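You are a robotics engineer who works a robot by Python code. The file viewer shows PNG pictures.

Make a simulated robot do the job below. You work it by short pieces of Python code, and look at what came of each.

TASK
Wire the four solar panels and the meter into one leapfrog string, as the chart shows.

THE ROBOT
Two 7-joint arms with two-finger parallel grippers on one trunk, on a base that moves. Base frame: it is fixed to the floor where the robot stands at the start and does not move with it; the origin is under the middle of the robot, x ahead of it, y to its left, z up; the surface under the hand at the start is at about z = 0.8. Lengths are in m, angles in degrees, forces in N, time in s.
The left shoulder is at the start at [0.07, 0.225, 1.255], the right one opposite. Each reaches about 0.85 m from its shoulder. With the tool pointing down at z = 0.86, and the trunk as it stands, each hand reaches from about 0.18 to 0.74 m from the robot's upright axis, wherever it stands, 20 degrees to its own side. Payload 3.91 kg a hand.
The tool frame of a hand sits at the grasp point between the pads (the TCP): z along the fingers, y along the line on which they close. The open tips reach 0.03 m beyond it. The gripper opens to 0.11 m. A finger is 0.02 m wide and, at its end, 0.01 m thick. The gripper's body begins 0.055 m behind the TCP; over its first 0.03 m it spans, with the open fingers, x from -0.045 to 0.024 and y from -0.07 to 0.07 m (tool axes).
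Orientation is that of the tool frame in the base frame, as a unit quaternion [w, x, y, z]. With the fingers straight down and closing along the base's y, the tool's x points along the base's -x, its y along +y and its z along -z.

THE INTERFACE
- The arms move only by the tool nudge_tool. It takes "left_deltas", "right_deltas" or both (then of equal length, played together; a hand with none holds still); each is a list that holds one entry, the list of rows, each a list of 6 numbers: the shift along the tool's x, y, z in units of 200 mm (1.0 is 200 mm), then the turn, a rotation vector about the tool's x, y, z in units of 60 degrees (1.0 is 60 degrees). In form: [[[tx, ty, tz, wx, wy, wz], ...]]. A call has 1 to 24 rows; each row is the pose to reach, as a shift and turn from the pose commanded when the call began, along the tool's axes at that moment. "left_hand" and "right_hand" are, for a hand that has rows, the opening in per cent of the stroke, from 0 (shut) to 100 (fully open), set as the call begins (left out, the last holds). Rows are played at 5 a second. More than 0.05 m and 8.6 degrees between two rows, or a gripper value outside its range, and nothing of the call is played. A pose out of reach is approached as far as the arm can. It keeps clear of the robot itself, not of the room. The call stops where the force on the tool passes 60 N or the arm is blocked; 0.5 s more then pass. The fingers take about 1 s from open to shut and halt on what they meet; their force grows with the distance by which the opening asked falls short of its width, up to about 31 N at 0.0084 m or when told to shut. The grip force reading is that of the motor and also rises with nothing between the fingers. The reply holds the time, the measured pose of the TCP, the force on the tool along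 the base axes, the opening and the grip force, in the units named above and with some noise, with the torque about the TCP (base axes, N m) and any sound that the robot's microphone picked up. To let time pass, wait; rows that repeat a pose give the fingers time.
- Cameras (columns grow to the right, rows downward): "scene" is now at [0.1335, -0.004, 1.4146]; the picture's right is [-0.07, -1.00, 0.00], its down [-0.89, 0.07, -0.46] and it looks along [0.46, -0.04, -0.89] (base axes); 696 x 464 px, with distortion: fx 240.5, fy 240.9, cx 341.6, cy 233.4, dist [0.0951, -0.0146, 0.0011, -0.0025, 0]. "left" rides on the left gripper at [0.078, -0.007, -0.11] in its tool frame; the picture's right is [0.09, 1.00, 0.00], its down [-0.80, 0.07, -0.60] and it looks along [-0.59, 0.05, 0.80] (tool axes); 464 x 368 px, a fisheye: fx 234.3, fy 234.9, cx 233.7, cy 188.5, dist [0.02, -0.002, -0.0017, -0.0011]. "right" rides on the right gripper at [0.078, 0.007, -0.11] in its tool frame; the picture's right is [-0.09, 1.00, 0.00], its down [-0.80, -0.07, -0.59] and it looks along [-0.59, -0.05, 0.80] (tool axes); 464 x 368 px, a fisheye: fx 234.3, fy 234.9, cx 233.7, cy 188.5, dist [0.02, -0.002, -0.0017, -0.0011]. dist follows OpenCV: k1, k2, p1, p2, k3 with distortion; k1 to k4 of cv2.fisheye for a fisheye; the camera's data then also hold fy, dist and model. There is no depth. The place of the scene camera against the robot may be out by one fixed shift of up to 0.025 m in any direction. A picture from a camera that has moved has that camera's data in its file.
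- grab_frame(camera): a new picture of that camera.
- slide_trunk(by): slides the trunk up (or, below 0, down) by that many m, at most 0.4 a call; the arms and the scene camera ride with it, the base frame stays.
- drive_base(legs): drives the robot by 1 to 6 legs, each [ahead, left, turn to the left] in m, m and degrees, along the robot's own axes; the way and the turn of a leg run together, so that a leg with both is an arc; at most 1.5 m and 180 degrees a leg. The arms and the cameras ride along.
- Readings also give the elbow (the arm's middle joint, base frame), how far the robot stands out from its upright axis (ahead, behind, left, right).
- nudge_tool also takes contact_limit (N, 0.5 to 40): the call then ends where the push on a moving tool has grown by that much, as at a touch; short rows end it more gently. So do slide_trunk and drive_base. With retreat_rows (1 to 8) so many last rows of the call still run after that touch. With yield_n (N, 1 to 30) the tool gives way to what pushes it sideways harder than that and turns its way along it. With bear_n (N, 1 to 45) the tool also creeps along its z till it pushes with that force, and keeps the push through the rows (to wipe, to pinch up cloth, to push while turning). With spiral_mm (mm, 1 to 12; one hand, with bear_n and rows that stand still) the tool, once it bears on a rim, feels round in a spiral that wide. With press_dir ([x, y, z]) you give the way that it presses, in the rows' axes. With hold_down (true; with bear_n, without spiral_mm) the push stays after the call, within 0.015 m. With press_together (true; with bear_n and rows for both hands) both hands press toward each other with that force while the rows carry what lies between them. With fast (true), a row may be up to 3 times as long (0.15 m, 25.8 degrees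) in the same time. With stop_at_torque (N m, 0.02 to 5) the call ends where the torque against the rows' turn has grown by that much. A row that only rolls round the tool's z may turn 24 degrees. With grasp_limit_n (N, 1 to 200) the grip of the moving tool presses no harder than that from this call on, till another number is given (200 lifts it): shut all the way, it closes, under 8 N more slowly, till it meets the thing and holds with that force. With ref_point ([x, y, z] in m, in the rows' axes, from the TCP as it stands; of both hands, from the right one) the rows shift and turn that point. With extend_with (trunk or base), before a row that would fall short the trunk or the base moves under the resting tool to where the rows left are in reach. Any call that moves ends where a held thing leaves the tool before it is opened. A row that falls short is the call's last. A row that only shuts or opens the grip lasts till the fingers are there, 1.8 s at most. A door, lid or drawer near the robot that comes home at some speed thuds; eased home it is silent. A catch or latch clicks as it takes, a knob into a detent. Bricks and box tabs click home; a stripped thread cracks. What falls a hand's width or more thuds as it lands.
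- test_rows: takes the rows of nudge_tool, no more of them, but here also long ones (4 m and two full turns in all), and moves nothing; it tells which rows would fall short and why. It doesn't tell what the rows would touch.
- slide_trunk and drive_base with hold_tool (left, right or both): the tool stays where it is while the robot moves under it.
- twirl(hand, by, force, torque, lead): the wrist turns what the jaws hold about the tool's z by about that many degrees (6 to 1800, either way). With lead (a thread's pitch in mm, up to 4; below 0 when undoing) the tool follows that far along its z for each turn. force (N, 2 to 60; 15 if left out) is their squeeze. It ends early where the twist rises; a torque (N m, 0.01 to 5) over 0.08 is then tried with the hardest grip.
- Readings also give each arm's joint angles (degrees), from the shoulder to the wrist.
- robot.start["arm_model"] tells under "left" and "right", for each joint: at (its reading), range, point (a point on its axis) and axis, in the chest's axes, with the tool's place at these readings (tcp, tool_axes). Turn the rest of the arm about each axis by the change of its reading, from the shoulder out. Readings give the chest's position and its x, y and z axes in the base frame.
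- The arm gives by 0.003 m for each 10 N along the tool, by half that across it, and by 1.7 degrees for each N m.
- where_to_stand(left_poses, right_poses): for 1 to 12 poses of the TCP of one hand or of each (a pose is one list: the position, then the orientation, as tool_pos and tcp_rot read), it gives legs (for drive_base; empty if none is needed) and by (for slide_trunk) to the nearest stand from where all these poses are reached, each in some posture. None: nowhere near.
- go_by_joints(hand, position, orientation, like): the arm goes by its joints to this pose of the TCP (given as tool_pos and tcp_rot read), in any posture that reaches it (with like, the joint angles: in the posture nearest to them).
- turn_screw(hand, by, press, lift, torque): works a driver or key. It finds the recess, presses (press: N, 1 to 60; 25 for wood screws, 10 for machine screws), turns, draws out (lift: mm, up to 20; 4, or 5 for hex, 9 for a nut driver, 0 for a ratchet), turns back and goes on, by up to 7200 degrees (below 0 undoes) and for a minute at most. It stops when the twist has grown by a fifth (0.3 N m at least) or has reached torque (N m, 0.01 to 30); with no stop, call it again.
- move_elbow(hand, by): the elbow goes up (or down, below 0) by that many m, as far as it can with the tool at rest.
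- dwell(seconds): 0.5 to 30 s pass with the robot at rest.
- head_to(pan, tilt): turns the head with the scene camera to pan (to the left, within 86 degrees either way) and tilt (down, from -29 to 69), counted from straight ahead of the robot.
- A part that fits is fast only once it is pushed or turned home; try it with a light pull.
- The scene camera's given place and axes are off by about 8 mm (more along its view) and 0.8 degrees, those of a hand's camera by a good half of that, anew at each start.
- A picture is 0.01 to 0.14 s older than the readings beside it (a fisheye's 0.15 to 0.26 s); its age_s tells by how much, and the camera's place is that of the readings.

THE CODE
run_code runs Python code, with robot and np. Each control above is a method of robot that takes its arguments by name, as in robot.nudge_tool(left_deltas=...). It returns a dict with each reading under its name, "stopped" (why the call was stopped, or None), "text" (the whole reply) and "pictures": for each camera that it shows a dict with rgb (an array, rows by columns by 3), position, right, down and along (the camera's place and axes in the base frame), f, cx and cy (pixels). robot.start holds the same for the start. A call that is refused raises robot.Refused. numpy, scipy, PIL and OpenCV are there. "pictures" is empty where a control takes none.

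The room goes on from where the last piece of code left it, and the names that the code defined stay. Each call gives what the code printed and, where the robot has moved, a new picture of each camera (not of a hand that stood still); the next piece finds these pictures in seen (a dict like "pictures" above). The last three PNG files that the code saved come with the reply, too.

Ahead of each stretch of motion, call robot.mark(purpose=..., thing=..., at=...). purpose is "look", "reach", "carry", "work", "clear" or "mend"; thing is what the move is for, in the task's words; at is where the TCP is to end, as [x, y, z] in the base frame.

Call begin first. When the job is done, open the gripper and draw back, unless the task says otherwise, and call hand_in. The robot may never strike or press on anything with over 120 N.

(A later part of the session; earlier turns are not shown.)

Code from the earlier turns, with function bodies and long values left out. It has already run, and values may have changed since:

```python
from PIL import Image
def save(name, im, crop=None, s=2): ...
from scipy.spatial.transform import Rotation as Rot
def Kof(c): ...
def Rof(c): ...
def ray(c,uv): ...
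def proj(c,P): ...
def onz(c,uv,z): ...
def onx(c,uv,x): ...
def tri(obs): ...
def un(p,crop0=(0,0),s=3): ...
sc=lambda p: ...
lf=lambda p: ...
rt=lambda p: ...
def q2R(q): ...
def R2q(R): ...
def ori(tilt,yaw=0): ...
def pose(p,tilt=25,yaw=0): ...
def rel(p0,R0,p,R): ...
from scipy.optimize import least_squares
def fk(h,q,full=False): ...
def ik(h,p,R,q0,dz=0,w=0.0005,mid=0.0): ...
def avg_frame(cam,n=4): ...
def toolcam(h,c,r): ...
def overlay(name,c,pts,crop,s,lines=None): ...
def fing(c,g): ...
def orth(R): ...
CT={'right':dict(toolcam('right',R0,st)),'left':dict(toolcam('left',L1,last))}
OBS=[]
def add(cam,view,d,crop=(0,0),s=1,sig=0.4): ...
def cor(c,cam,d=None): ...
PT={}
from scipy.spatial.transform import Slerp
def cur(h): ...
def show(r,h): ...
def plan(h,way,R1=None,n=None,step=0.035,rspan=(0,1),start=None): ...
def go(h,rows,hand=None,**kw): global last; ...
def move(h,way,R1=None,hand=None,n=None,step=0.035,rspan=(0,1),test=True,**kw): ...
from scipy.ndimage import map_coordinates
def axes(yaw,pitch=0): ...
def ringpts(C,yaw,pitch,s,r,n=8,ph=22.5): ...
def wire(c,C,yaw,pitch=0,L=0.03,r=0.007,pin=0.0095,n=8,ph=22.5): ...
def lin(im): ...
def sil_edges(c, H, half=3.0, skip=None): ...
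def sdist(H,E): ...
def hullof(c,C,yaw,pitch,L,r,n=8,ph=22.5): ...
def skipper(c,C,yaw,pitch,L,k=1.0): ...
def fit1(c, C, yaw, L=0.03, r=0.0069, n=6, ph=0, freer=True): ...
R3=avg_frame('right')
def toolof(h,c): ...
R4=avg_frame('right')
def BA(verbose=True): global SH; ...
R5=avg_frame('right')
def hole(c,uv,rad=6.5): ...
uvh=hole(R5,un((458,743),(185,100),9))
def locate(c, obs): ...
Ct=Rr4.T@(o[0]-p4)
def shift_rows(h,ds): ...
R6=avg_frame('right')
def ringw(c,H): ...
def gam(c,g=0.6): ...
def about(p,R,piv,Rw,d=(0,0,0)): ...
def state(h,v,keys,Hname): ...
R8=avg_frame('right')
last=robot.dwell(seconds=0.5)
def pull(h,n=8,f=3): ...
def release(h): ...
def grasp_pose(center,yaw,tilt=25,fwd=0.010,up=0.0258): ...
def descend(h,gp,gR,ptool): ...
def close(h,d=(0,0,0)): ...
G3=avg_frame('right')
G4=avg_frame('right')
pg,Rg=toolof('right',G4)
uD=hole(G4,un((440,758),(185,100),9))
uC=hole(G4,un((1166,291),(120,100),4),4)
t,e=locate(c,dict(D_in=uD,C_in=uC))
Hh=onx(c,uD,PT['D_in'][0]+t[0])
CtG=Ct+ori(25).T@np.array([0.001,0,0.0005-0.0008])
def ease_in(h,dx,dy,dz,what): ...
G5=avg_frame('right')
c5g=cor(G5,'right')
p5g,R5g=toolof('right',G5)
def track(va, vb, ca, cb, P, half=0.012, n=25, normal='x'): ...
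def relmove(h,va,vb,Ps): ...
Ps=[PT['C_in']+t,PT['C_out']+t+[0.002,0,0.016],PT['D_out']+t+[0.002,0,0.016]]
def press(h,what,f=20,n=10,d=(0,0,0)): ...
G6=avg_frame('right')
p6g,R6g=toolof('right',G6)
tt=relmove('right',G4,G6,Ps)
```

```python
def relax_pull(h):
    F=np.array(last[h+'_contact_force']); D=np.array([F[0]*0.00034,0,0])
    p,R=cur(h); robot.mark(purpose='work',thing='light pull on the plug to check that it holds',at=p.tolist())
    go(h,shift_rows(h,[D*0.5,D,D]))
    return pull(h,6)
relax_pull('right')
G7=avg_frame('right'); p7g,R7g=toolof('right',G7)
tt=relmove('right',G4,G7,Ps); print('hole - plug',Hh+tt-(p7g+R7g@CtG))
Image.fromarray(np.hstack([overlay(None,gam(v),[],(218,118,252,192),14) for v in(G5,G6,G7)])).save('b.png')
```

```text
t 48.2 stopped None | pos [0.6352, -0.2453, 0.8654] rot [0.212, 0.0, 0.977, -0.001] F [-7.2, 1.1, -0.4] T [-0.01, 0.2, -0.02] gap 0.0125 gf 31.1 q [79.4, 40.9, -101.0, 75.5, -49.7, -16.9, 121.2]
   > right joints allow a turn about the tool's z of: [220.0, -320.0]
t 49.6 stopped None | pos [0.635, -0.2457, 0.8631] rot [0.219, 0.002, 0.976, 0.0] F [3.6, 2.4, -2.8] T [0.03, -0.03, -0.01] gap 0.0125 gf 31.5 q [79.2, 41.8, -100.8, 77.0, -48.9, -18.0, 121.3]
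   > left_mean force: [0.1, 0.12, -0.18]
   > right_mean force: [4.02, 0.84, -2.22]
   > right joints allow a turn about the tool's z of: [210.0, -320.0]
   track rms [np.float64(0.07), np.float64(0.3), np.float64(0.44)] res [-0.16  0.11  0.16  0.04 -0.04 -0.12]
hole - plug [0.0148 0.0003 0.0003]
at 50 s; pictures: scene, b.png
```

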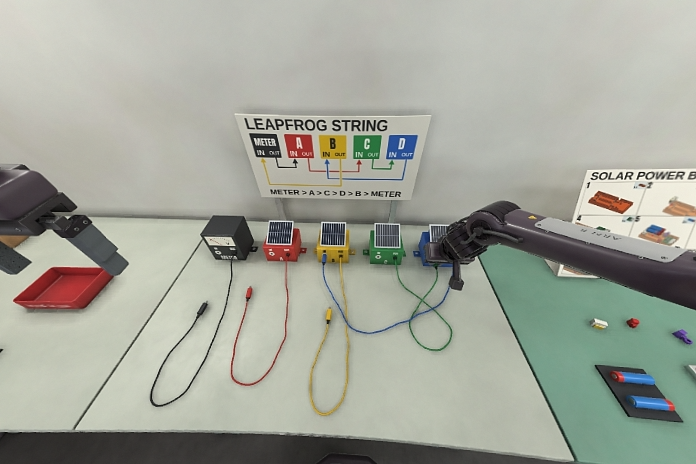

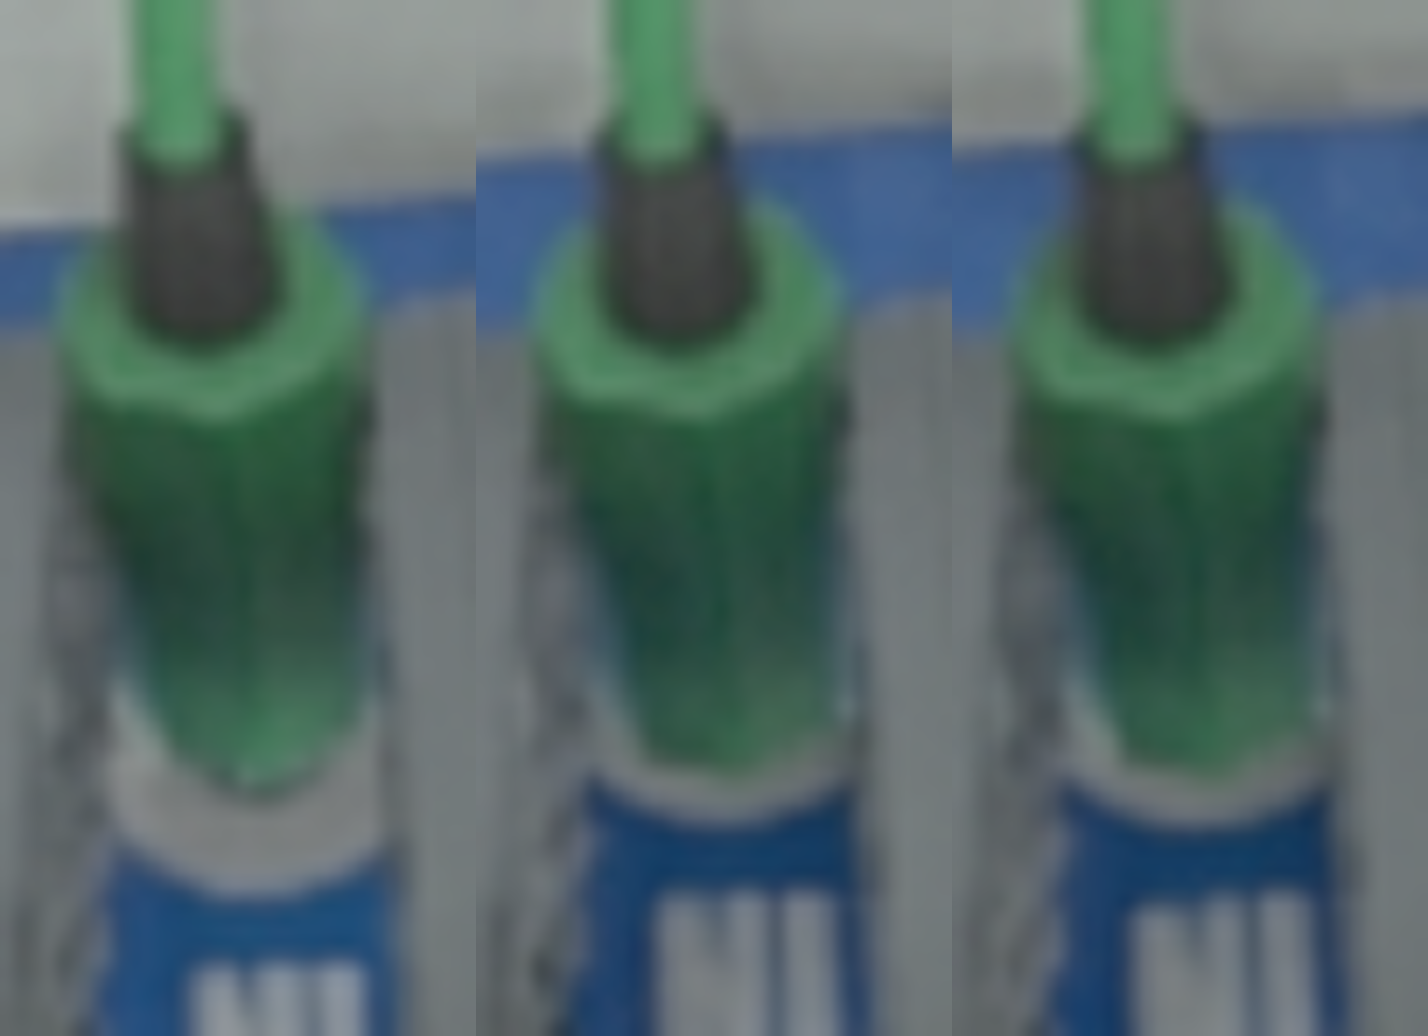

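```python
p,R=cur('right'); park=np.array([0.50,-0.36,1.00])
robot.mark(purpose='clear',thing='green plug, seated in panel D',at=park.tolist())
release('right')
if last['right_finger_gap']>0.025:
    p,R=cur('right'); move('right',[p+[-0.025,0,0.07],park])
    tgtL=np.array([0.495,0.300,0.915]); RtL=ori(25,7)
    qL,e,el=ik('left',tgtL,RtL,np.array([33,60,-53,98,-50,-35,101.]),0,w=0.0005,mid=0.02); print(qL.round(0))
    robot.mark(purpose='reach',thing='red plug of panel A',at=tgtL.tolist())
    last=robot.go_by_joints(hand='left',position=tgtL.tolist(),orientation=R2q(RtL),like=qL.tolist()); show(last,'left')
    A1=avg_frame('left'); save('a.png',A1,(0,20,464,240),3)
```

```text
t 50.6 stopped None | pos [0.6347, -0.2458, 0.8638] rot [0.217, 0.001, 0.976, 0.001] F [-1.0, 0.1, 0.4] T [-0.02, 0.0, -0.01] gap 0.0304 gf 0.0 q [79.1, 41.7, -100.8, 76.8, -49.0, -17.8, 121.2]
   > left_mean force: [-0.05, -0.29, 0.13]
   > right_mean force: [0.59, 0.54, -0.6]
   > right joints allow a turn about the tool's z of: [210.0, -320.0]
t 53.0 stopped None | pos [0.5006, -0.3597, 1.0004] rot [0.217, 0.0, 0.976, 0.002] F [0.4, 0.1, 0.3] T [-0.05, 0.01, -0.02] gap 0.0304 gf 0.1 q [92.3, 79.4, -94.0, 112.8, -66.6, -13.8, 120.8]
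   > right joints allow a turn about the tool's z of: [50.0, -290.0]
[ 41.  64. -51. 110. -69. -36. 125.]
t 56.7 stopped None | pos [0.496, 0.2987, 0.9159] rot [0.215, -0.059, 0.975, 0.012] F [0.0, 0.1, 0.5] T [0.01, 0.02, -0.03] gap 0.1098 gf 0.1 q [40.3, 64.7, -48.7, 111.1, -70.5, -36.3, 125.9]
at 57 s; pictures: scene, right, left, a.png
```

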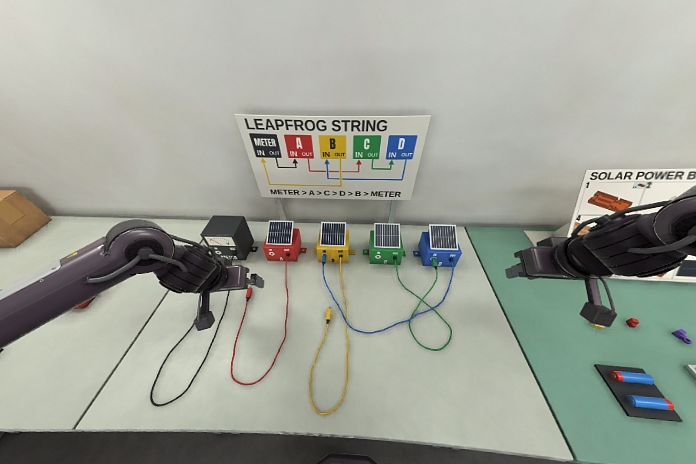

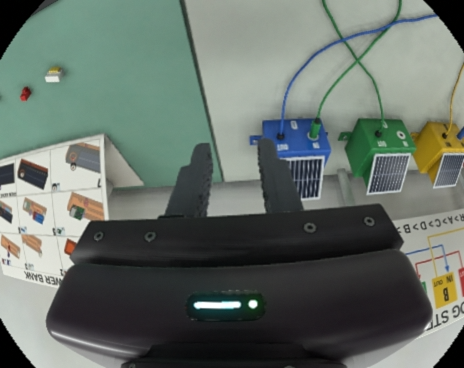

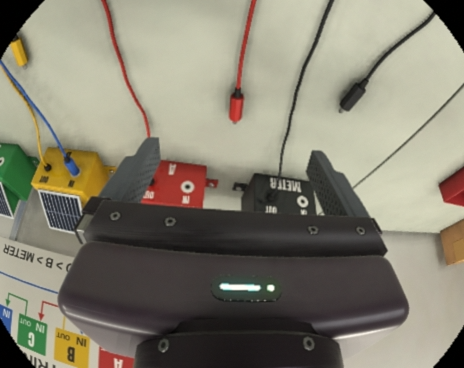

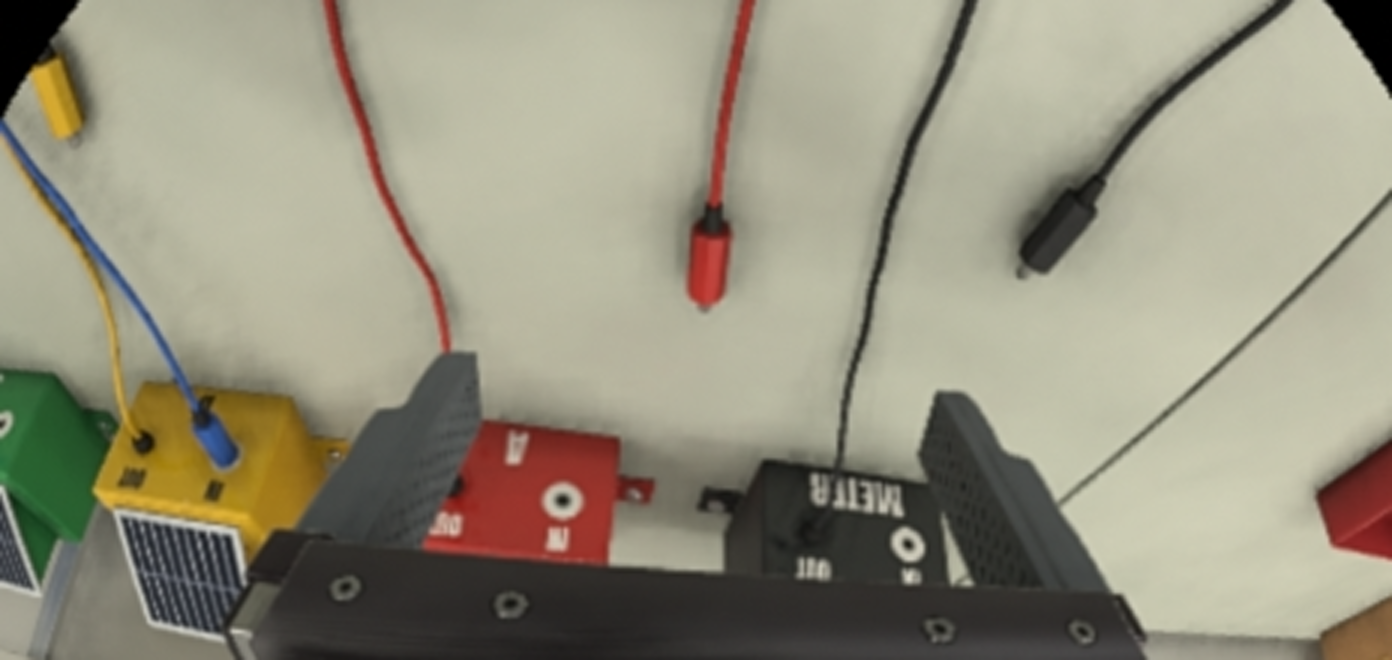

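```python
c=cor(A1,'left')
uA=hole(A1,un((562,499),(0,20),3),4); uM=hole(A1,un((908,545),(0,20),3),3.5)
OBS.extend([('left',A1,'A_in',uA,0.2),('left',A1,'M_in',uM,0.25),('right',G4,'D_in',uD,0.2),('right',G4,'C_in',uC,0.2)])
add('left',A1,dict(B_out=(143,441),BBR=(116,509),BBL=(240,530),BTR=(152,627)) and dict(B_out=(143,441),BBR=(116,509),BBL=(240,530)),(0,20),3,0.5)
for k,uv,y in(('red',(709,262),7),('black',(1057,231),0),('yellow',(57,98),0)):
    o=fit1(c,onz(c,un(uv,(0,20),3),0.8063),y); print(k,o); OBS.append(('left',A1,k,proj(c,o[0])[0],0.4))
BA()
c=cor(A1,'left'); oR=fit1(c,PT['red'],7); print(oR); print(toolof('left',A1)[0],cur('left')[0])
overlay('a.png',c,[],(215,75,260,135),14,wire(c,oR[0],oR[1],0,0.03,0.0068,n=8,ph=0));
```

```text
red (array([0.5383, 0.3075, 0.8063]), np.float64(7.756741196271009), np.float64(0.030409935813805695), np.float64(0.006788670529067588), np.float64(0.1572682166930338))
black (array([0.4893, 0.4169, 0.8063]), np.float64(-4.625764423191391), np.float64(0.02872832307339287), np.float64(0.007549498649139342), np.float64(0.19246402259502193))
yellow (array([0.481 , 0.0664, 0.8063]), np.float64(-0.28721833542952097), np.float64(0.029107980292928222), np.float64(0.005929428015008892), np.float64(0.45298965605759517))
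A_in [0.6596 0.2653 0.8388] [1.  0.7 0.8]
A_out [0.6565 0.2136 0.8401] [2.  0.9 2.2]
B_in [0.6597 0.0951 0.8387] [1.  0.6 0.8]
B_out [0.6577 0.0435 0.8387] [1.  0.8 0.8]
C_in [ 0.6598 -0.0746  0.8384] [0.9 0.8 0.8]
C_out [ 0.6572 -0.1265  0.839 ] [1.3 0.7 1.1]
D_in [ 0.6594 -0.2439  0.8385] [1.1 0.7 0.8]
D_out [ 0.6563 -0.2954  0.8391] [1.8 1.1 1.3]
M_in [0.6599 0.435  0.8389] [1.1 1.1 0.9]
black [0.4871 0.4146 0.8064] [1.  1.  0.7]
blue [ 0.5172 -0.2168  0.8063] [0.9 0.6 0.6]
green [ 0.4705 -0.1081  0.8055] [0.7 0.6 0.6]
red [0.5367 0.3059 0.8062] [1.1 0.8 0.7]
yellow [0.4792 0.0667 0.8065] [0.8 0.8 0.6]
scene [-1.1 -0.3 -2.2] [ 0.09 -0.78  0.63] [6.5 4.8 4.7]
left [-0.9  4.2 -6.4] [-0.23  0.    0.06] [0.3 0.6 0.7]
right [-0.2  3.4  2.4] [-0.36 -0.1  -0.21] [0.3 0.6 0.6]
shape [ 0.0093  0.0294  0.0226 -0.063   0.0452  0.0247] sh [ 0.0076 -0.0032 -0.01  ] cost 39.82279368447104 172
('scene', array([ 0. ,  0.4, -0. ]), {})
('scene', array([-0. , -0.4, -0. ]), {})
('left', array([ 0.2,  0.1, -1. ]), {})
('right', array([ 0. ,  0.5, -0.3]), {})
('right', array([0.6, 0.4, 0.7]), {})
('right', array([ 0.5,  1.3, -0.7]), {})
('right', array([-0.5, -0.2,  1. ]), {})
('right', array([-0.1,  0.7,  0.7]), {})
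('left', array([-0.9, -1.5, -0.8]), {})
('right', array([ 0.6, -1.3, -0.8]), {})
(array([0.5385, 0.3075, 0.8062]), np.float64(7.768448305974806), np.float64(0.0304873927029551), np.float64(0.006795194678466979), np.float64(0.1573602011316537))
[0.4967 0.3022 0.9163] [0.496  0.2987 0.9159]
at 57 s; pictures: a.png
```

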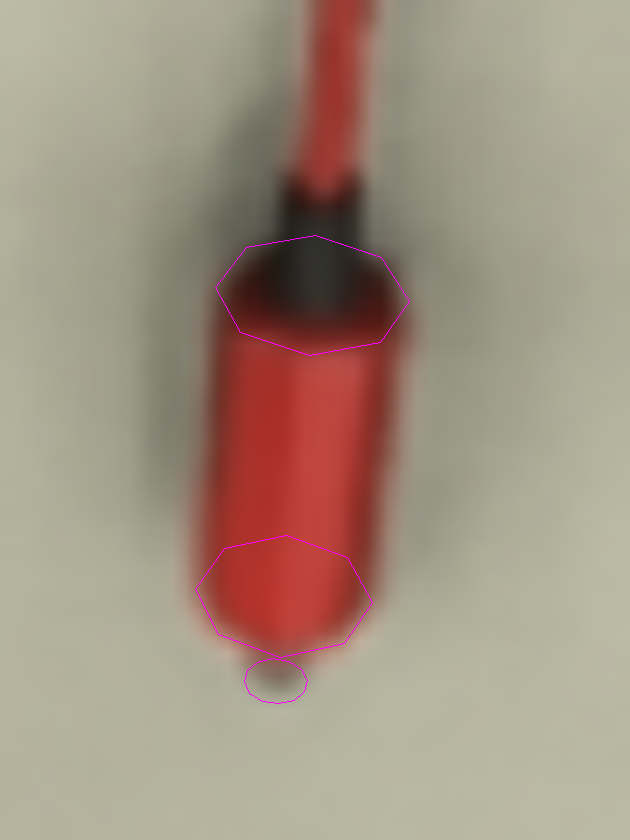

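```python
gp,gR=grasp_pose(oR[0],oR[1],fwd=0.0105); pa=toolof('left',A1)[0]; p,R=cur('left')
robot.mark(purpose='reach',thing='red plug of panel A',at=gp.tolist())
move('left',[p+(gp-pa)+[-0.003,0,0.035],p+(gp-pa)+[0,0,0.014]],gR,hand=28,n=7)
A2=avg_frame('left'); c=cor(A2,'left'); oR2=fit1(c,oR[0],oR[1]); pa,Ra=toolof('left',A2); print(oR2,pa)
gp,gR=grasp_pose(oR2[0],oR2[1],fwd=0.0105); print('to go',gp-pa)
overlay('a.png',c,[],(195,100,285,190),10,wire(c,oR2[0],oR2[1],0,0.03,0.0068,n=8,ph=0)+fing(cor(CT['left'],'left'),last['left_finger_gap']));
```

```text
t 58.5 stopped None | pos [0.5263, 0.3046, 0.8454] rot [0.218, -0.066, 0.974, 0.015] F [-0.2, 0.4, -0.1] T [0.03, 0.0, 0.0] gap 0.0306 gf 0.0 q [36.6, 58.6, -52.8, 98.3, -55.9, -38.9, 112.6]
   > left joints allow a turn about the tool's z of: [300.0, -210.0]
(array([0.5389, 0.3072, 0.8062]), np.float64(7.6623916114149715), np.float64(0.031031133411396714), np.float64(0.006712046203326837), np.float64(0.23625578971422778)) [0.5272 0.3069 0.8459]
to go [ 0.0013 -0.0011 -0.0138]
at 58 s; pictures: scene, left, a.png
```

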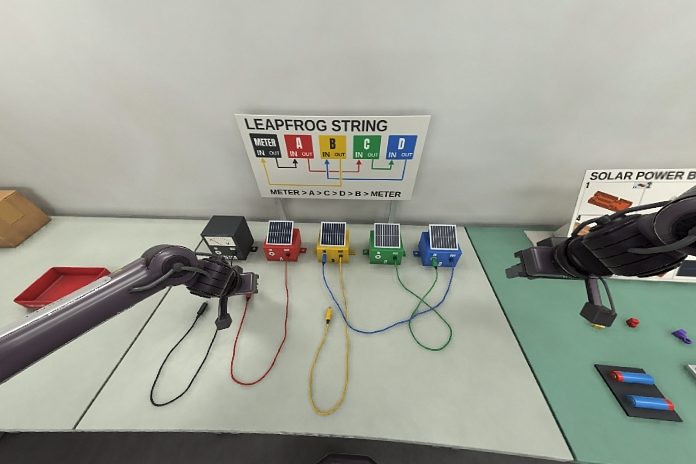

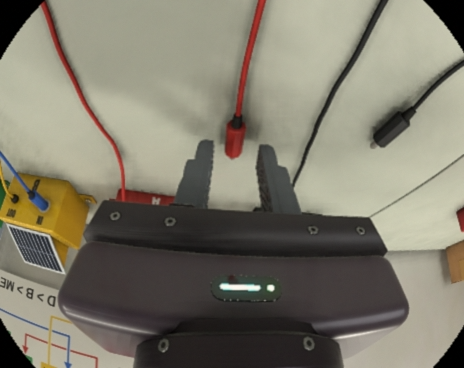

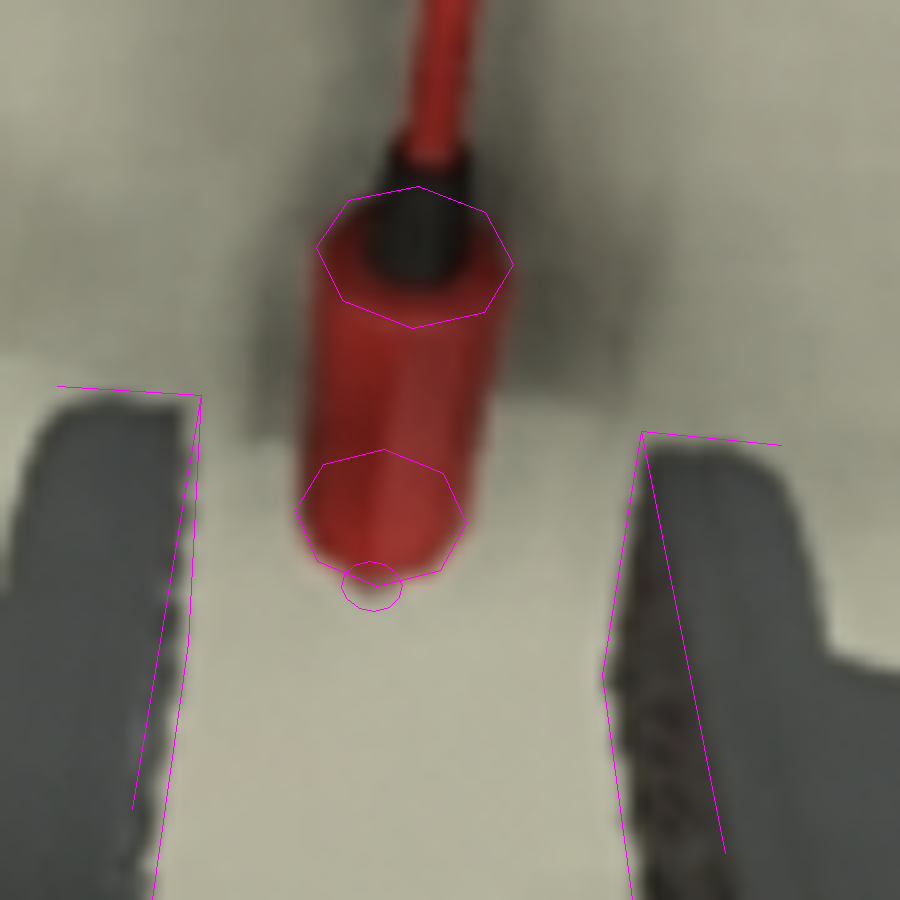

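```python
def descend(h,gp,gR,ptool,extra=0.002):
    p,R=cur(h); d=gp-ptool; sl=Slerp([0,1],Rot.from_matrix([R,gR]))
    zs=[d[2]*0.3,d[2]*0.58,d[2]+0.003,d[2]+0.001,d[2]-0.0005,d[2]-extra]; fr=[0.5,0.9,1,1,1,1]
    return go(h,[rel(p,R,p+[d[0]*f,d[1]*f,z],sl(f).as_matrix()) for z,f in zip(zs,fr)],contact_limit=2)
descend('left',gp,gR,pa)
A3=avg_frame('left'); c=cor(A3,'left'); pa,Ra=toolof('left',A3)
def intool(h,v,C,yaw):
    # plug centre in the tool frame, with the tips on the table (axis 25.2 mm under the TCP)
    c=cor(v,h); p,R=toolof(h,v); z=p[2]-0.0252
    o=fit1(c,onz(c,proj(c,C)[0],z),yaw); yt=np.degrees(np.arctan2(-R[0,1],R[1,1])); d=axes(yt)
    print('fwd,left',((o[0]-p)@d[0]).round(4),((o[0]-p)@d[1]).round(4),'yaw rel',round(o[1]-yt,1),'L,r',round(o[2],4),round(o[3],4),'rms',round(o[4],2),'tool z',p[2].round(4)); return o,R.T@(o[0]-p)
o,ct=intool('left',A3,oR2[0],oR2[1]); _=intool('right',R3,PT['blue'],-0.6)
overlay('a.png',c,[],(195,110,285,190),10,wire(c,o[0],o[1],0,0.03,0.0068,n=8,ph=0));
```

```text
t 60.3 stopped stopped in row 6 (left hand): the force on the tool changed by as much as was asked; the commanded pose now lies on the row's line, as far along as the tool got | pos [0.5272, 0.3028, 0.831] rot [0.215, -0.067, 0.974, 0.015] F [0.1, -0.4, 0.3] T [0.0, 0.0, 0.01] gap 0.0306 gf 0.0 q [35.8, 57.5, -53.5, 96.7, -53.8, -39.3, 110.9]
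   > left joints allow a turn about the tool's z of: [310.0, -210.0]
   > stopped in row 6 (left hand): the force on the tool changed by as much as was asked; the commanded pose now lies on the row's line, as far along as the tool got
fwd,left 0.0099 0.0017 yaw rel -0.1 L,r 0.0316 0.0065 rms 0.4 tool z 0.8322
fwd,left 0.0111 -0.0012 yaw rel 0.2 L,r 0.0309 0.0067 rms 0.26 tool z 0.8318
at 60 s; pictures: scene, left, a.png
```

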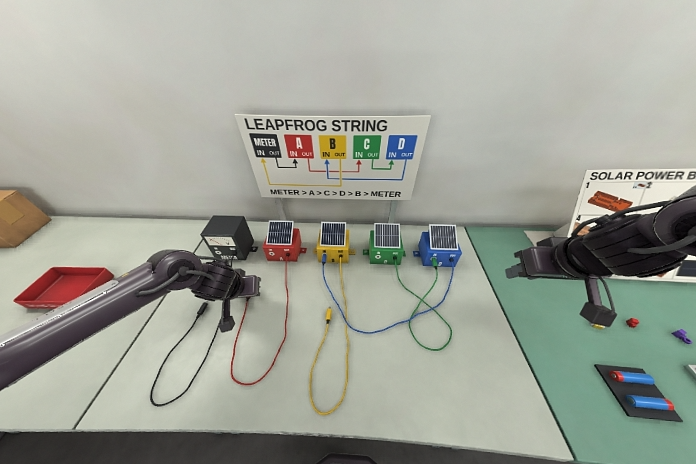

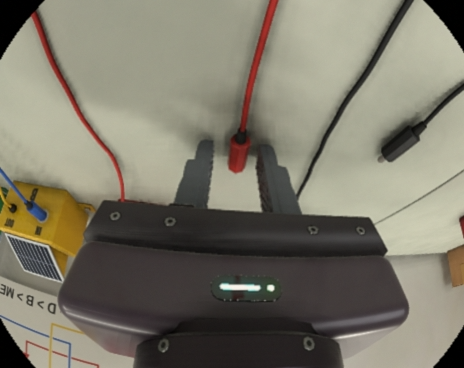

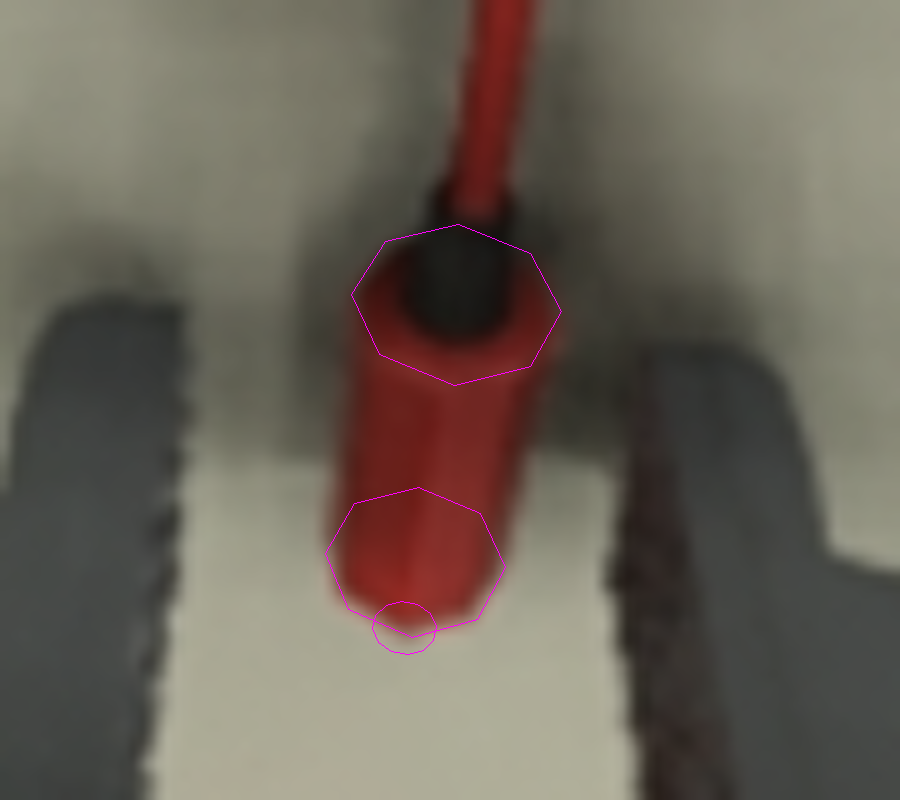

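```python
close('left',(-0.0008,0.0014,0.0003))
A4=avg_frame('left'); o,ctR=intool('left',A4,o[0],o[1]); print(ctR); _=intool('right',G3,[0.469,-0.107,0.8063],-6.4); print(_[1],CtG); print(intool('right',R4,PT['blue'],-0.6)[1],Ct)
c=cor(A4,'left'); overlay('a.png',c,[],(195,110,285,190),10,wire(c,o[0],o[1],0,0.03,0.0068,n=8,ph=0));
pre=PT['C_in']+[-0.024-0.0255,0,0.0258]; p,R=cur('left')
rows=plan('left',[[0.535,0.303,0.97],[0.59,0.25,1.02],[0.595,-0.03,0.98],pre+[-0.01,0,0.03],pre],ori(25,0),n=24)
print(robot.test_rows(left_deltas=[rows])['text'])
```

```text
t 61.4 stopped None | pos [0.5267, 0.3031, 0.8321] rot [0.215, -0.067, 0.974, 0.015] F [-0.1, 0.8, 0.9] T [0.03, -0.03, 0.02] gap 0.0127 gf 31.3 q [35.8, 57.7, -53.5, 96.7, -53.9, -39.2, 110.8]
   > left_mean force: [-0.11, -0.59, 0.18]
   > right_mean force: [-0.08, -0.26, -0.01]
   > left joints allow a turn about the tool's z of: [300.0, -210.0]
fwd,left 0.0117 0.0006 yaw rel 2.7 L,r 0.0321 0.0067 rms 0.73 tool z 0.8323
[-0.      0.0005  0.0278]
fwd,left 0.0099 -0.0007 yaw rel 2.0 L,r 0.031 0.0069 rms 0.63 tool z 0.8313
[ 0.0017 -0.0007  0.027 ] [ 0.0012 -0.0004  0.0275]
fwd,left 0.0096 -0.0 yaw rel -0.5 L,r 0.0308 0.0066 rms 0.46 tool z 0.8315
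[ 0.002  -0.0002  0.0269] [ 0.002  -0.0004  0.0268]
every row is in reach
at 61 s; pictures: scene, left, a.png
```

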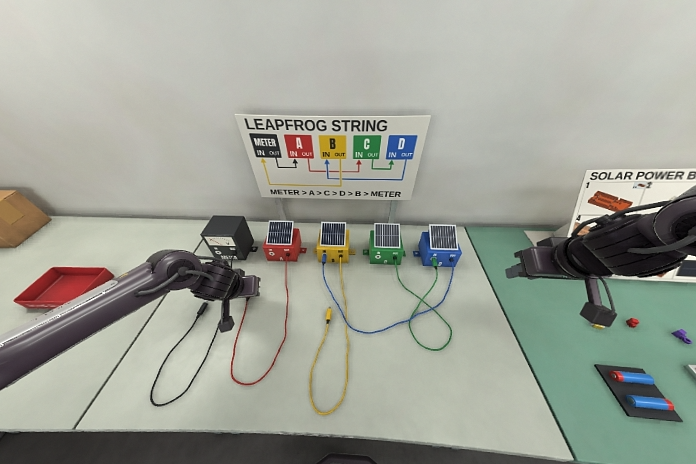

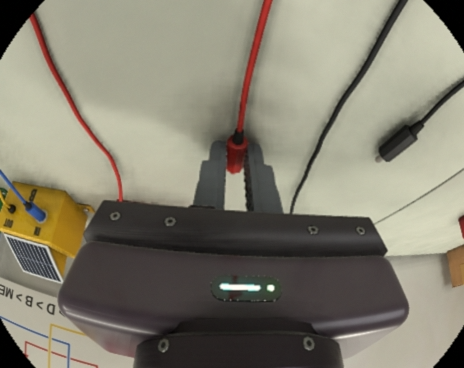

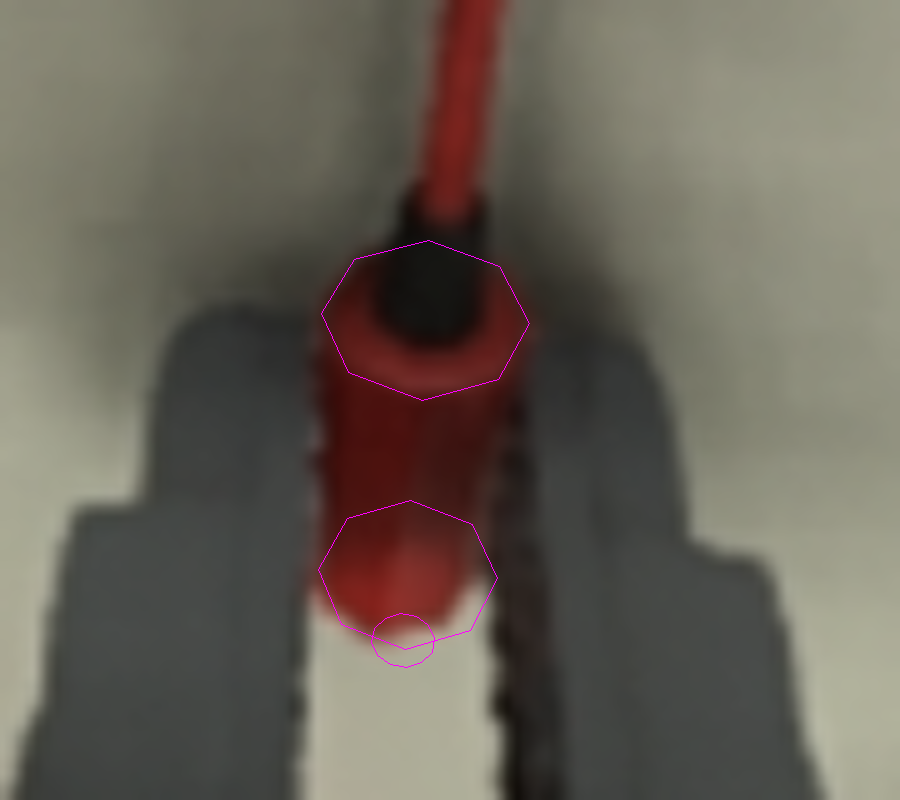

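```python
robot.mark(purpose='carry',thing="red plug of panel A to panel C's IN socket",at=pre.tolist())
go('left',rows)
A5=avg_frame('left'); save('a.png',A5,(185,100,290,220),9); save('b.png',A5,(0,80,464,260),3)
```

```text
t 66.8 stopped None | pos [0.6103, -0.0743, 0.8638] rot [0.215, -0.001, 0.977, 0.002] F [-0.2, -0.5, -0.8] T [-0.02, -0.01, 0.01] gap 0.0127 gf 30.7 q [78.0, -7.2, -101.4, 49.5, -60.6, -23.7, 144.4]
   > left joints allow a turn about the tool's z of: [350.0, -140.0]
at 67 s; pictures: scene, left, a.png, b.png
```

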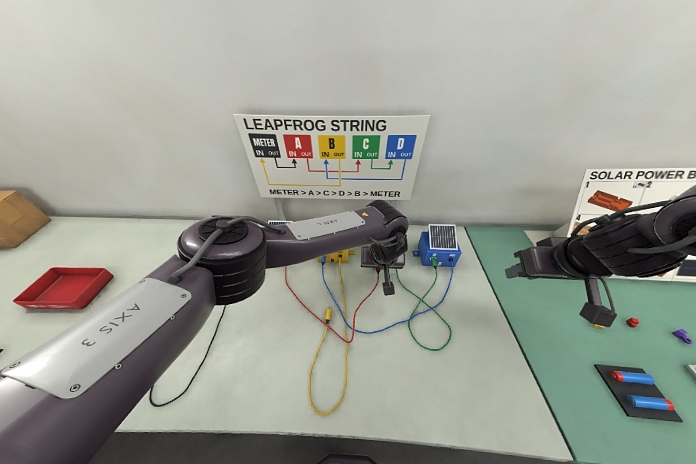

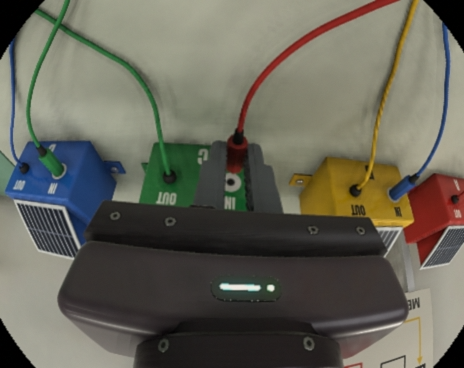

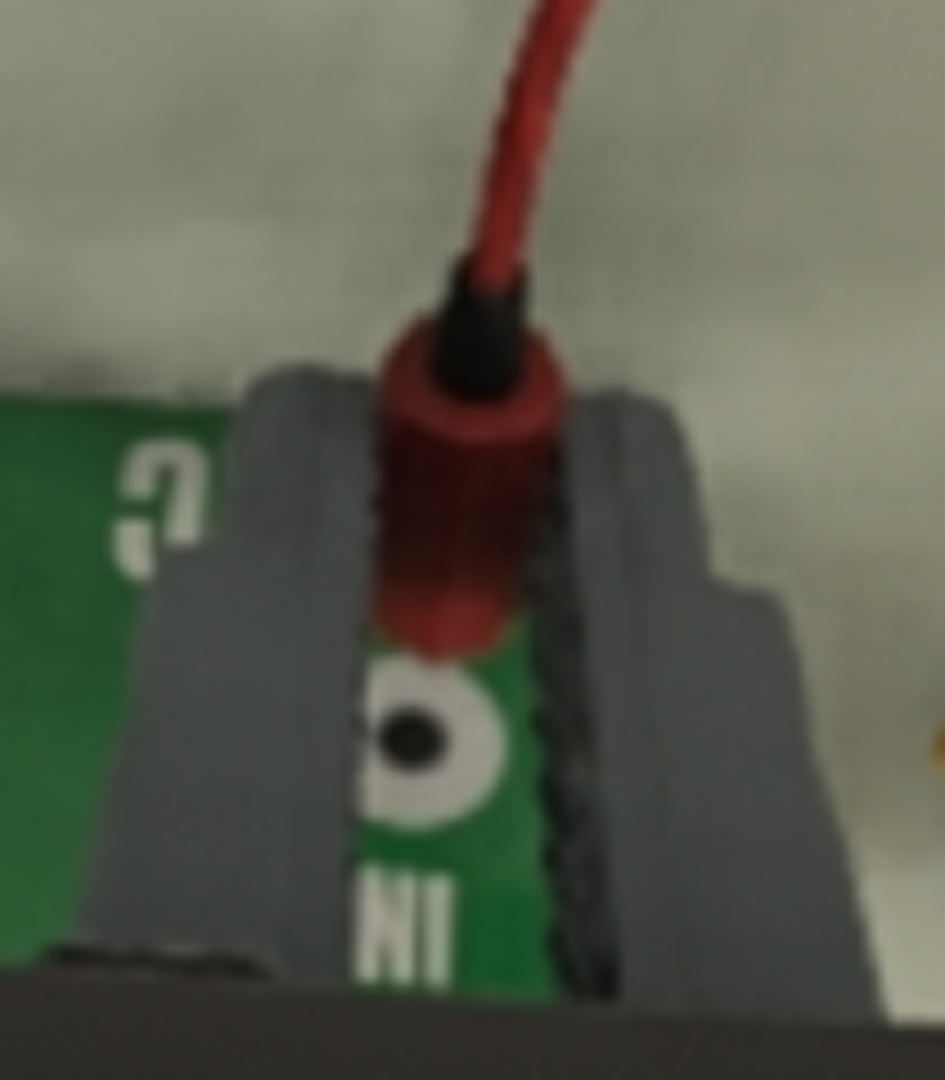

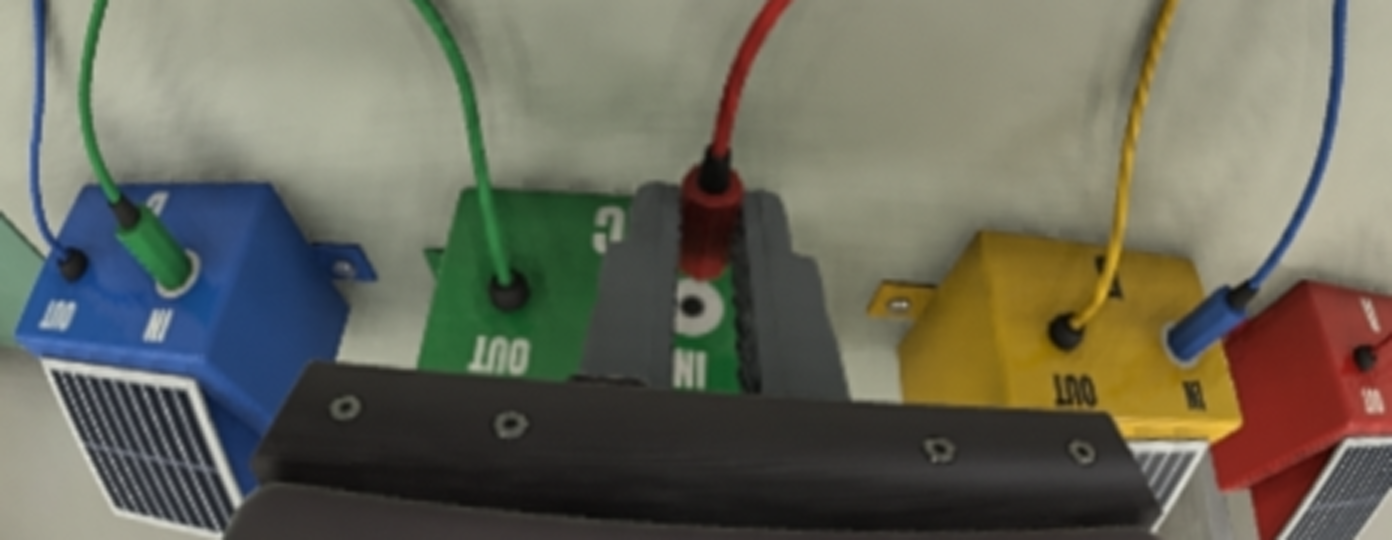

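```python
def blob(v,uv,rad=7):
    g=np.asarray(v['rgb'],float).max(2); uv=np.array(uv,float)
    for it in range(4):
        yy,xx=np.mgrid[-rad:rad+.1:.25,-rad:rad+.1:.25]; m=np.hypot(xx,yy)<rad
        a=map_coordinates(g,[uv[1]+yy,uv[0]+xx],order=1); hi=np.percentile(a[m],90); lo=np.percentile(a[m],5)
        w=(a<(hi+lo)/2)*m; uv=uv+[(w*xx).sum()/w.sum(),(w*yy).sum()/w.sum()]
    return uv
c=cor(A5,'left'); pa,Ra=toolof('left',A5)
uH=hole(A5,un((412,738),(185,100),9),4.5); print(uH)
obs=dict(C_in=uH,D_out=un((72,266),(0,80)),C_out=un((509,294),(0,80)),B_out=un((1065,332),(0,80)),D_in=un((178,272),(0,80)),B_in=un((1181,343),(0,80)))
t,e=locate(c,obs); print(t,e.round(1))
# label patches from the right hand's earlier views
cG4=cor(G4,'right'); tG4,_=locate(cG4,dict(D_in=uD,C_in=uC)); cR5=cor(R5,'right'); tR5,_=locate(cR5,dict(B_in=uvh,A_in=hole(R5,(413.2,171.2),4),C_in=hole(R5,(68.6,194.7),4)))
def lab(k,dy): return PT[k]+[0,dy,0.0175]
REF={'D_o':(G4,cG4,tG4,lab('D_in',-0.0515)),'D_i':(G4,cG4,tG4,lab('D_in',0)),'C_o':(G4,cG4,tG4,lab('C_in',-0.0515)),'C_i':(G4,cG4,tG4,lab('C_in',0)),'B_o':(R5,cR5,tR5,lab('B_in',-0.0515)),'B_i':(R5,cR5,tR5,lab('B_in',0)),'A_o':(R5,cR5,tR5,lab('A_in',-0.0515)),'A_i':(R5,cR5,tR5,lab('A_in',0))}
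def locate2(h,v,keys,t0,extra={}):
    cb=cor(v,h); U={}
    for k in keys:
        va,ca,ta,P=REF[k]; cb2=dict(cb); cb2['position']=cb['position']-t0+ta
        u,q=track(va,v,ca,cb2,P+ta,half=0.0075); U[k]=(P,u,q)
    for k,u in extra.items(): U[k]=(PT[k],u,0)
    s=least_squares(lambda t:np.concatenate([proj(cb,P+t)[0]-u for P,u,_ in U.values()]),t0,x_scale=1e-3,loss='soft_l1',f_scale=0.3)
    print('   rms',{k:round(float(u[2]),2) for k,u in U.items()},'res',s.fun.round(1),'t',s.x); return s.x
t2=locate2('left',A5,['D_o','D_i','C_o','B_o','B_i'],t,dict(C_in=uH))
CtR=ori(25).T@np.array([0.0105,0,-0.0260])
for tx in(t,t2):
    Hh=onx(c,uH,PT['C_in'][0]+tx[0]); print(Hh,'delta',Hh-(pa+Ra@CtR))
print('tilt',np.degrees(np.arcsin(Ra[0,2])), 'yaw',np.degrees(np.arctan2(-Ra[0,1],Ra[1,1])))
A=overlay(None,gam(c),[],(212,122,262,198),14,ringw(c,Hh)+wire(c,pa+Ra@CtR,0,0,0.03,0.0068,n=8,ph=0)[:2])
pg,Rg=toolof('right',G4); B=overlay(None,gam(cG4),[],(210,122,260,198),14,ringw(cG4,PT['D_in']+tG4)+wire(cG4,pg+Rg@CtG,0,0,0.03,0.0068,n=8,ph=0)[:2])
Image.fromarray(np.hstack([A,B])).save('a.png')
```

```text
[230.1361 181.6903]
[0.0013 0.001  0.0008] [ 0.1  0.2  0.3 -0.2 -0.3 -0.8  0.3 -0.1 -0.1  0.7 -0.2  0.3]
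   rms {'D_o': 0.42, 'D_i': 0.31, 'C_o': 0.2, 'B_o': 0.32, 'B_i': 0.51, 'C_in': 0.0} res [ 0.2  0.1  0.1  0.  -0.2 -0.1  0.2 -0.1  0.1  0.1 -0.2 -0. ] t [0.001  0.0007 0.0007]
[ 0.6611 -0.0737  0.839 ] delta [ 0.0402 -0.001   0.0002]
[ 0.6609 -0.0737  0.8391] delta [ 0.0399 -0.0011  0.0003]
tilt 24.763074153796104 yaw 0.1953785337908149
at 67 s; pictures: a.png
```

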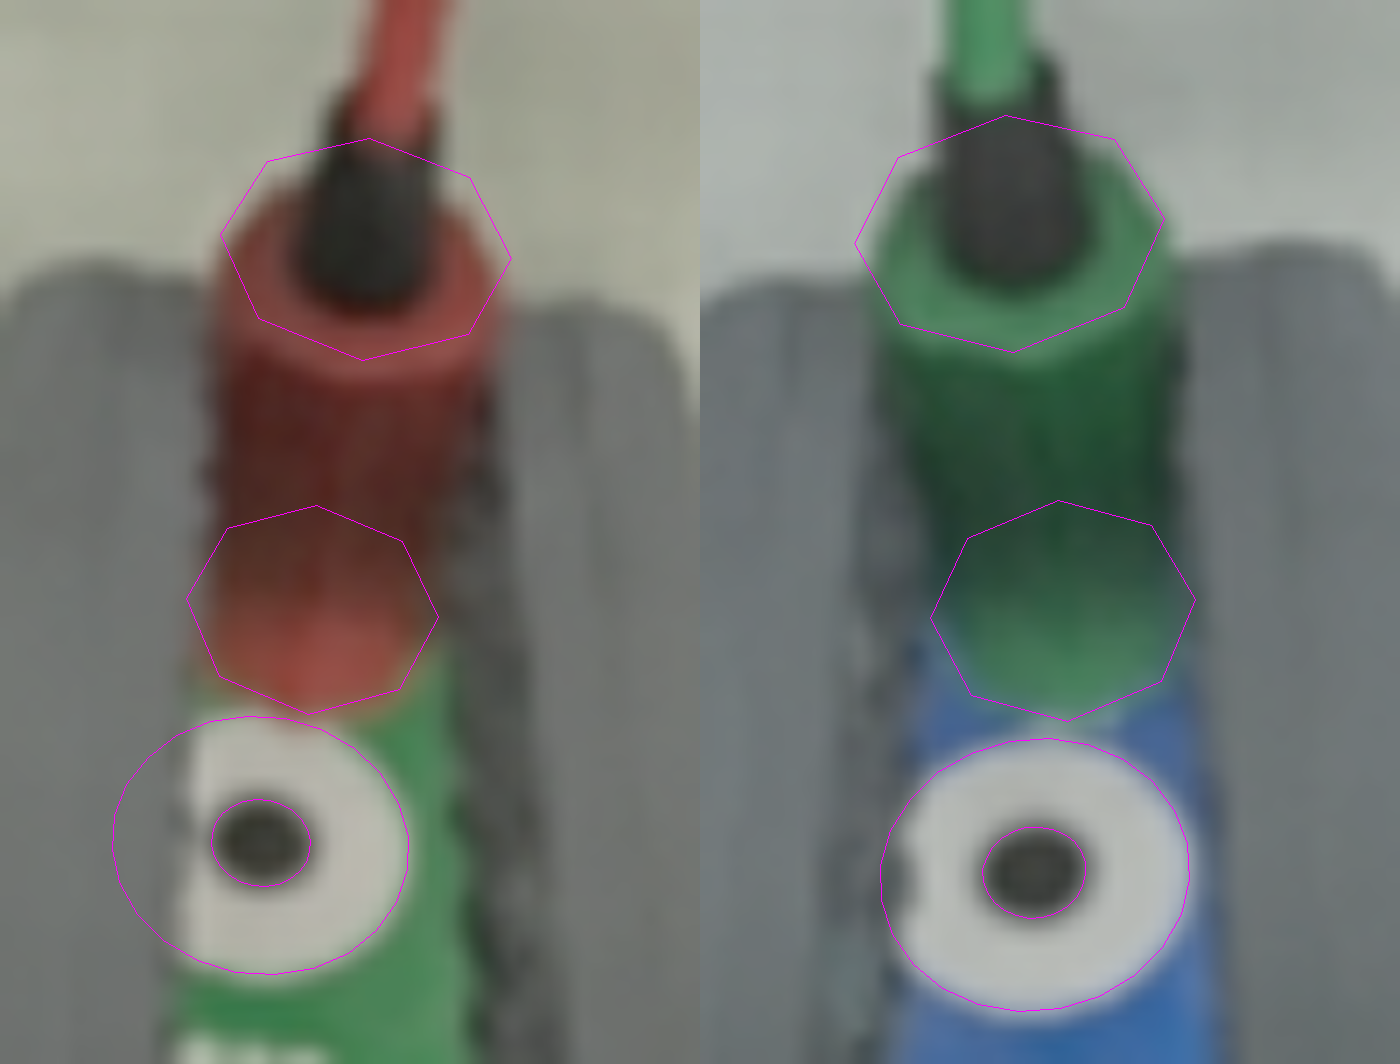

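```python
ease_in('left',0.025,-0.0008,0.0001,"push the red plug into panel C's IN socket")
def check(h,v,keys,t0,Hs,ct):
    t=locate2(h,v,keys,t0); p,R=toolof(h,v); print('hole - plug',Hs+t-(p+R@ct)); return t
A6=avg_frame('left'); Hs=Hh-t2
t6=check('left',A6,['D_o','D_i','C_o','B_o','B_i'],t2,Hs,CtR)
Image.fromarray(np.hstack([overlay(None,gam(v),[],(218,122,252,196),14) for v in(A5,A6,G5)])).save('b.png')
```

```text
t 68.6 stopped stopped in row 7 (left hand): the force on the tool changed by as much as was asked; the commanded pose now lies on the row's line, as far along as the tool got | pos [0.6254, -0.0755, 0.8639] rot [0.215, -0.001, 0.977, 0.002] F [-0.2, -0.9, 0.2] T [0.0, -0.02, -0.01] gap 0.0127 gf 31.1 q [77.7, -9.6, -101.4, 43.4, -59.5, -21.8, 141.0]
   > left joints allow a turn about the tool's z of: [140.0, -130.0]
   > stopped in row 7 (left hand): the force on the tool changed by as much as was asked; the commanded pose now lies on the row's line, as far along as the tool got
   rms {'D_o': 0.41, 'D_i': 0.32, 'C_o': 0.22, 'B_o': 0.3, 'B_i': 0.5} res [ 0.2  0.2  0.1  0.  -0.3 -0.   0.1 -0.2  0.1 -0. ] t [0.0021 0.0003 0.0015]
hole - plug [ 0.0254 -0.0002  0.0006]
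at 69 s; pictures: scene, left, b.png
```

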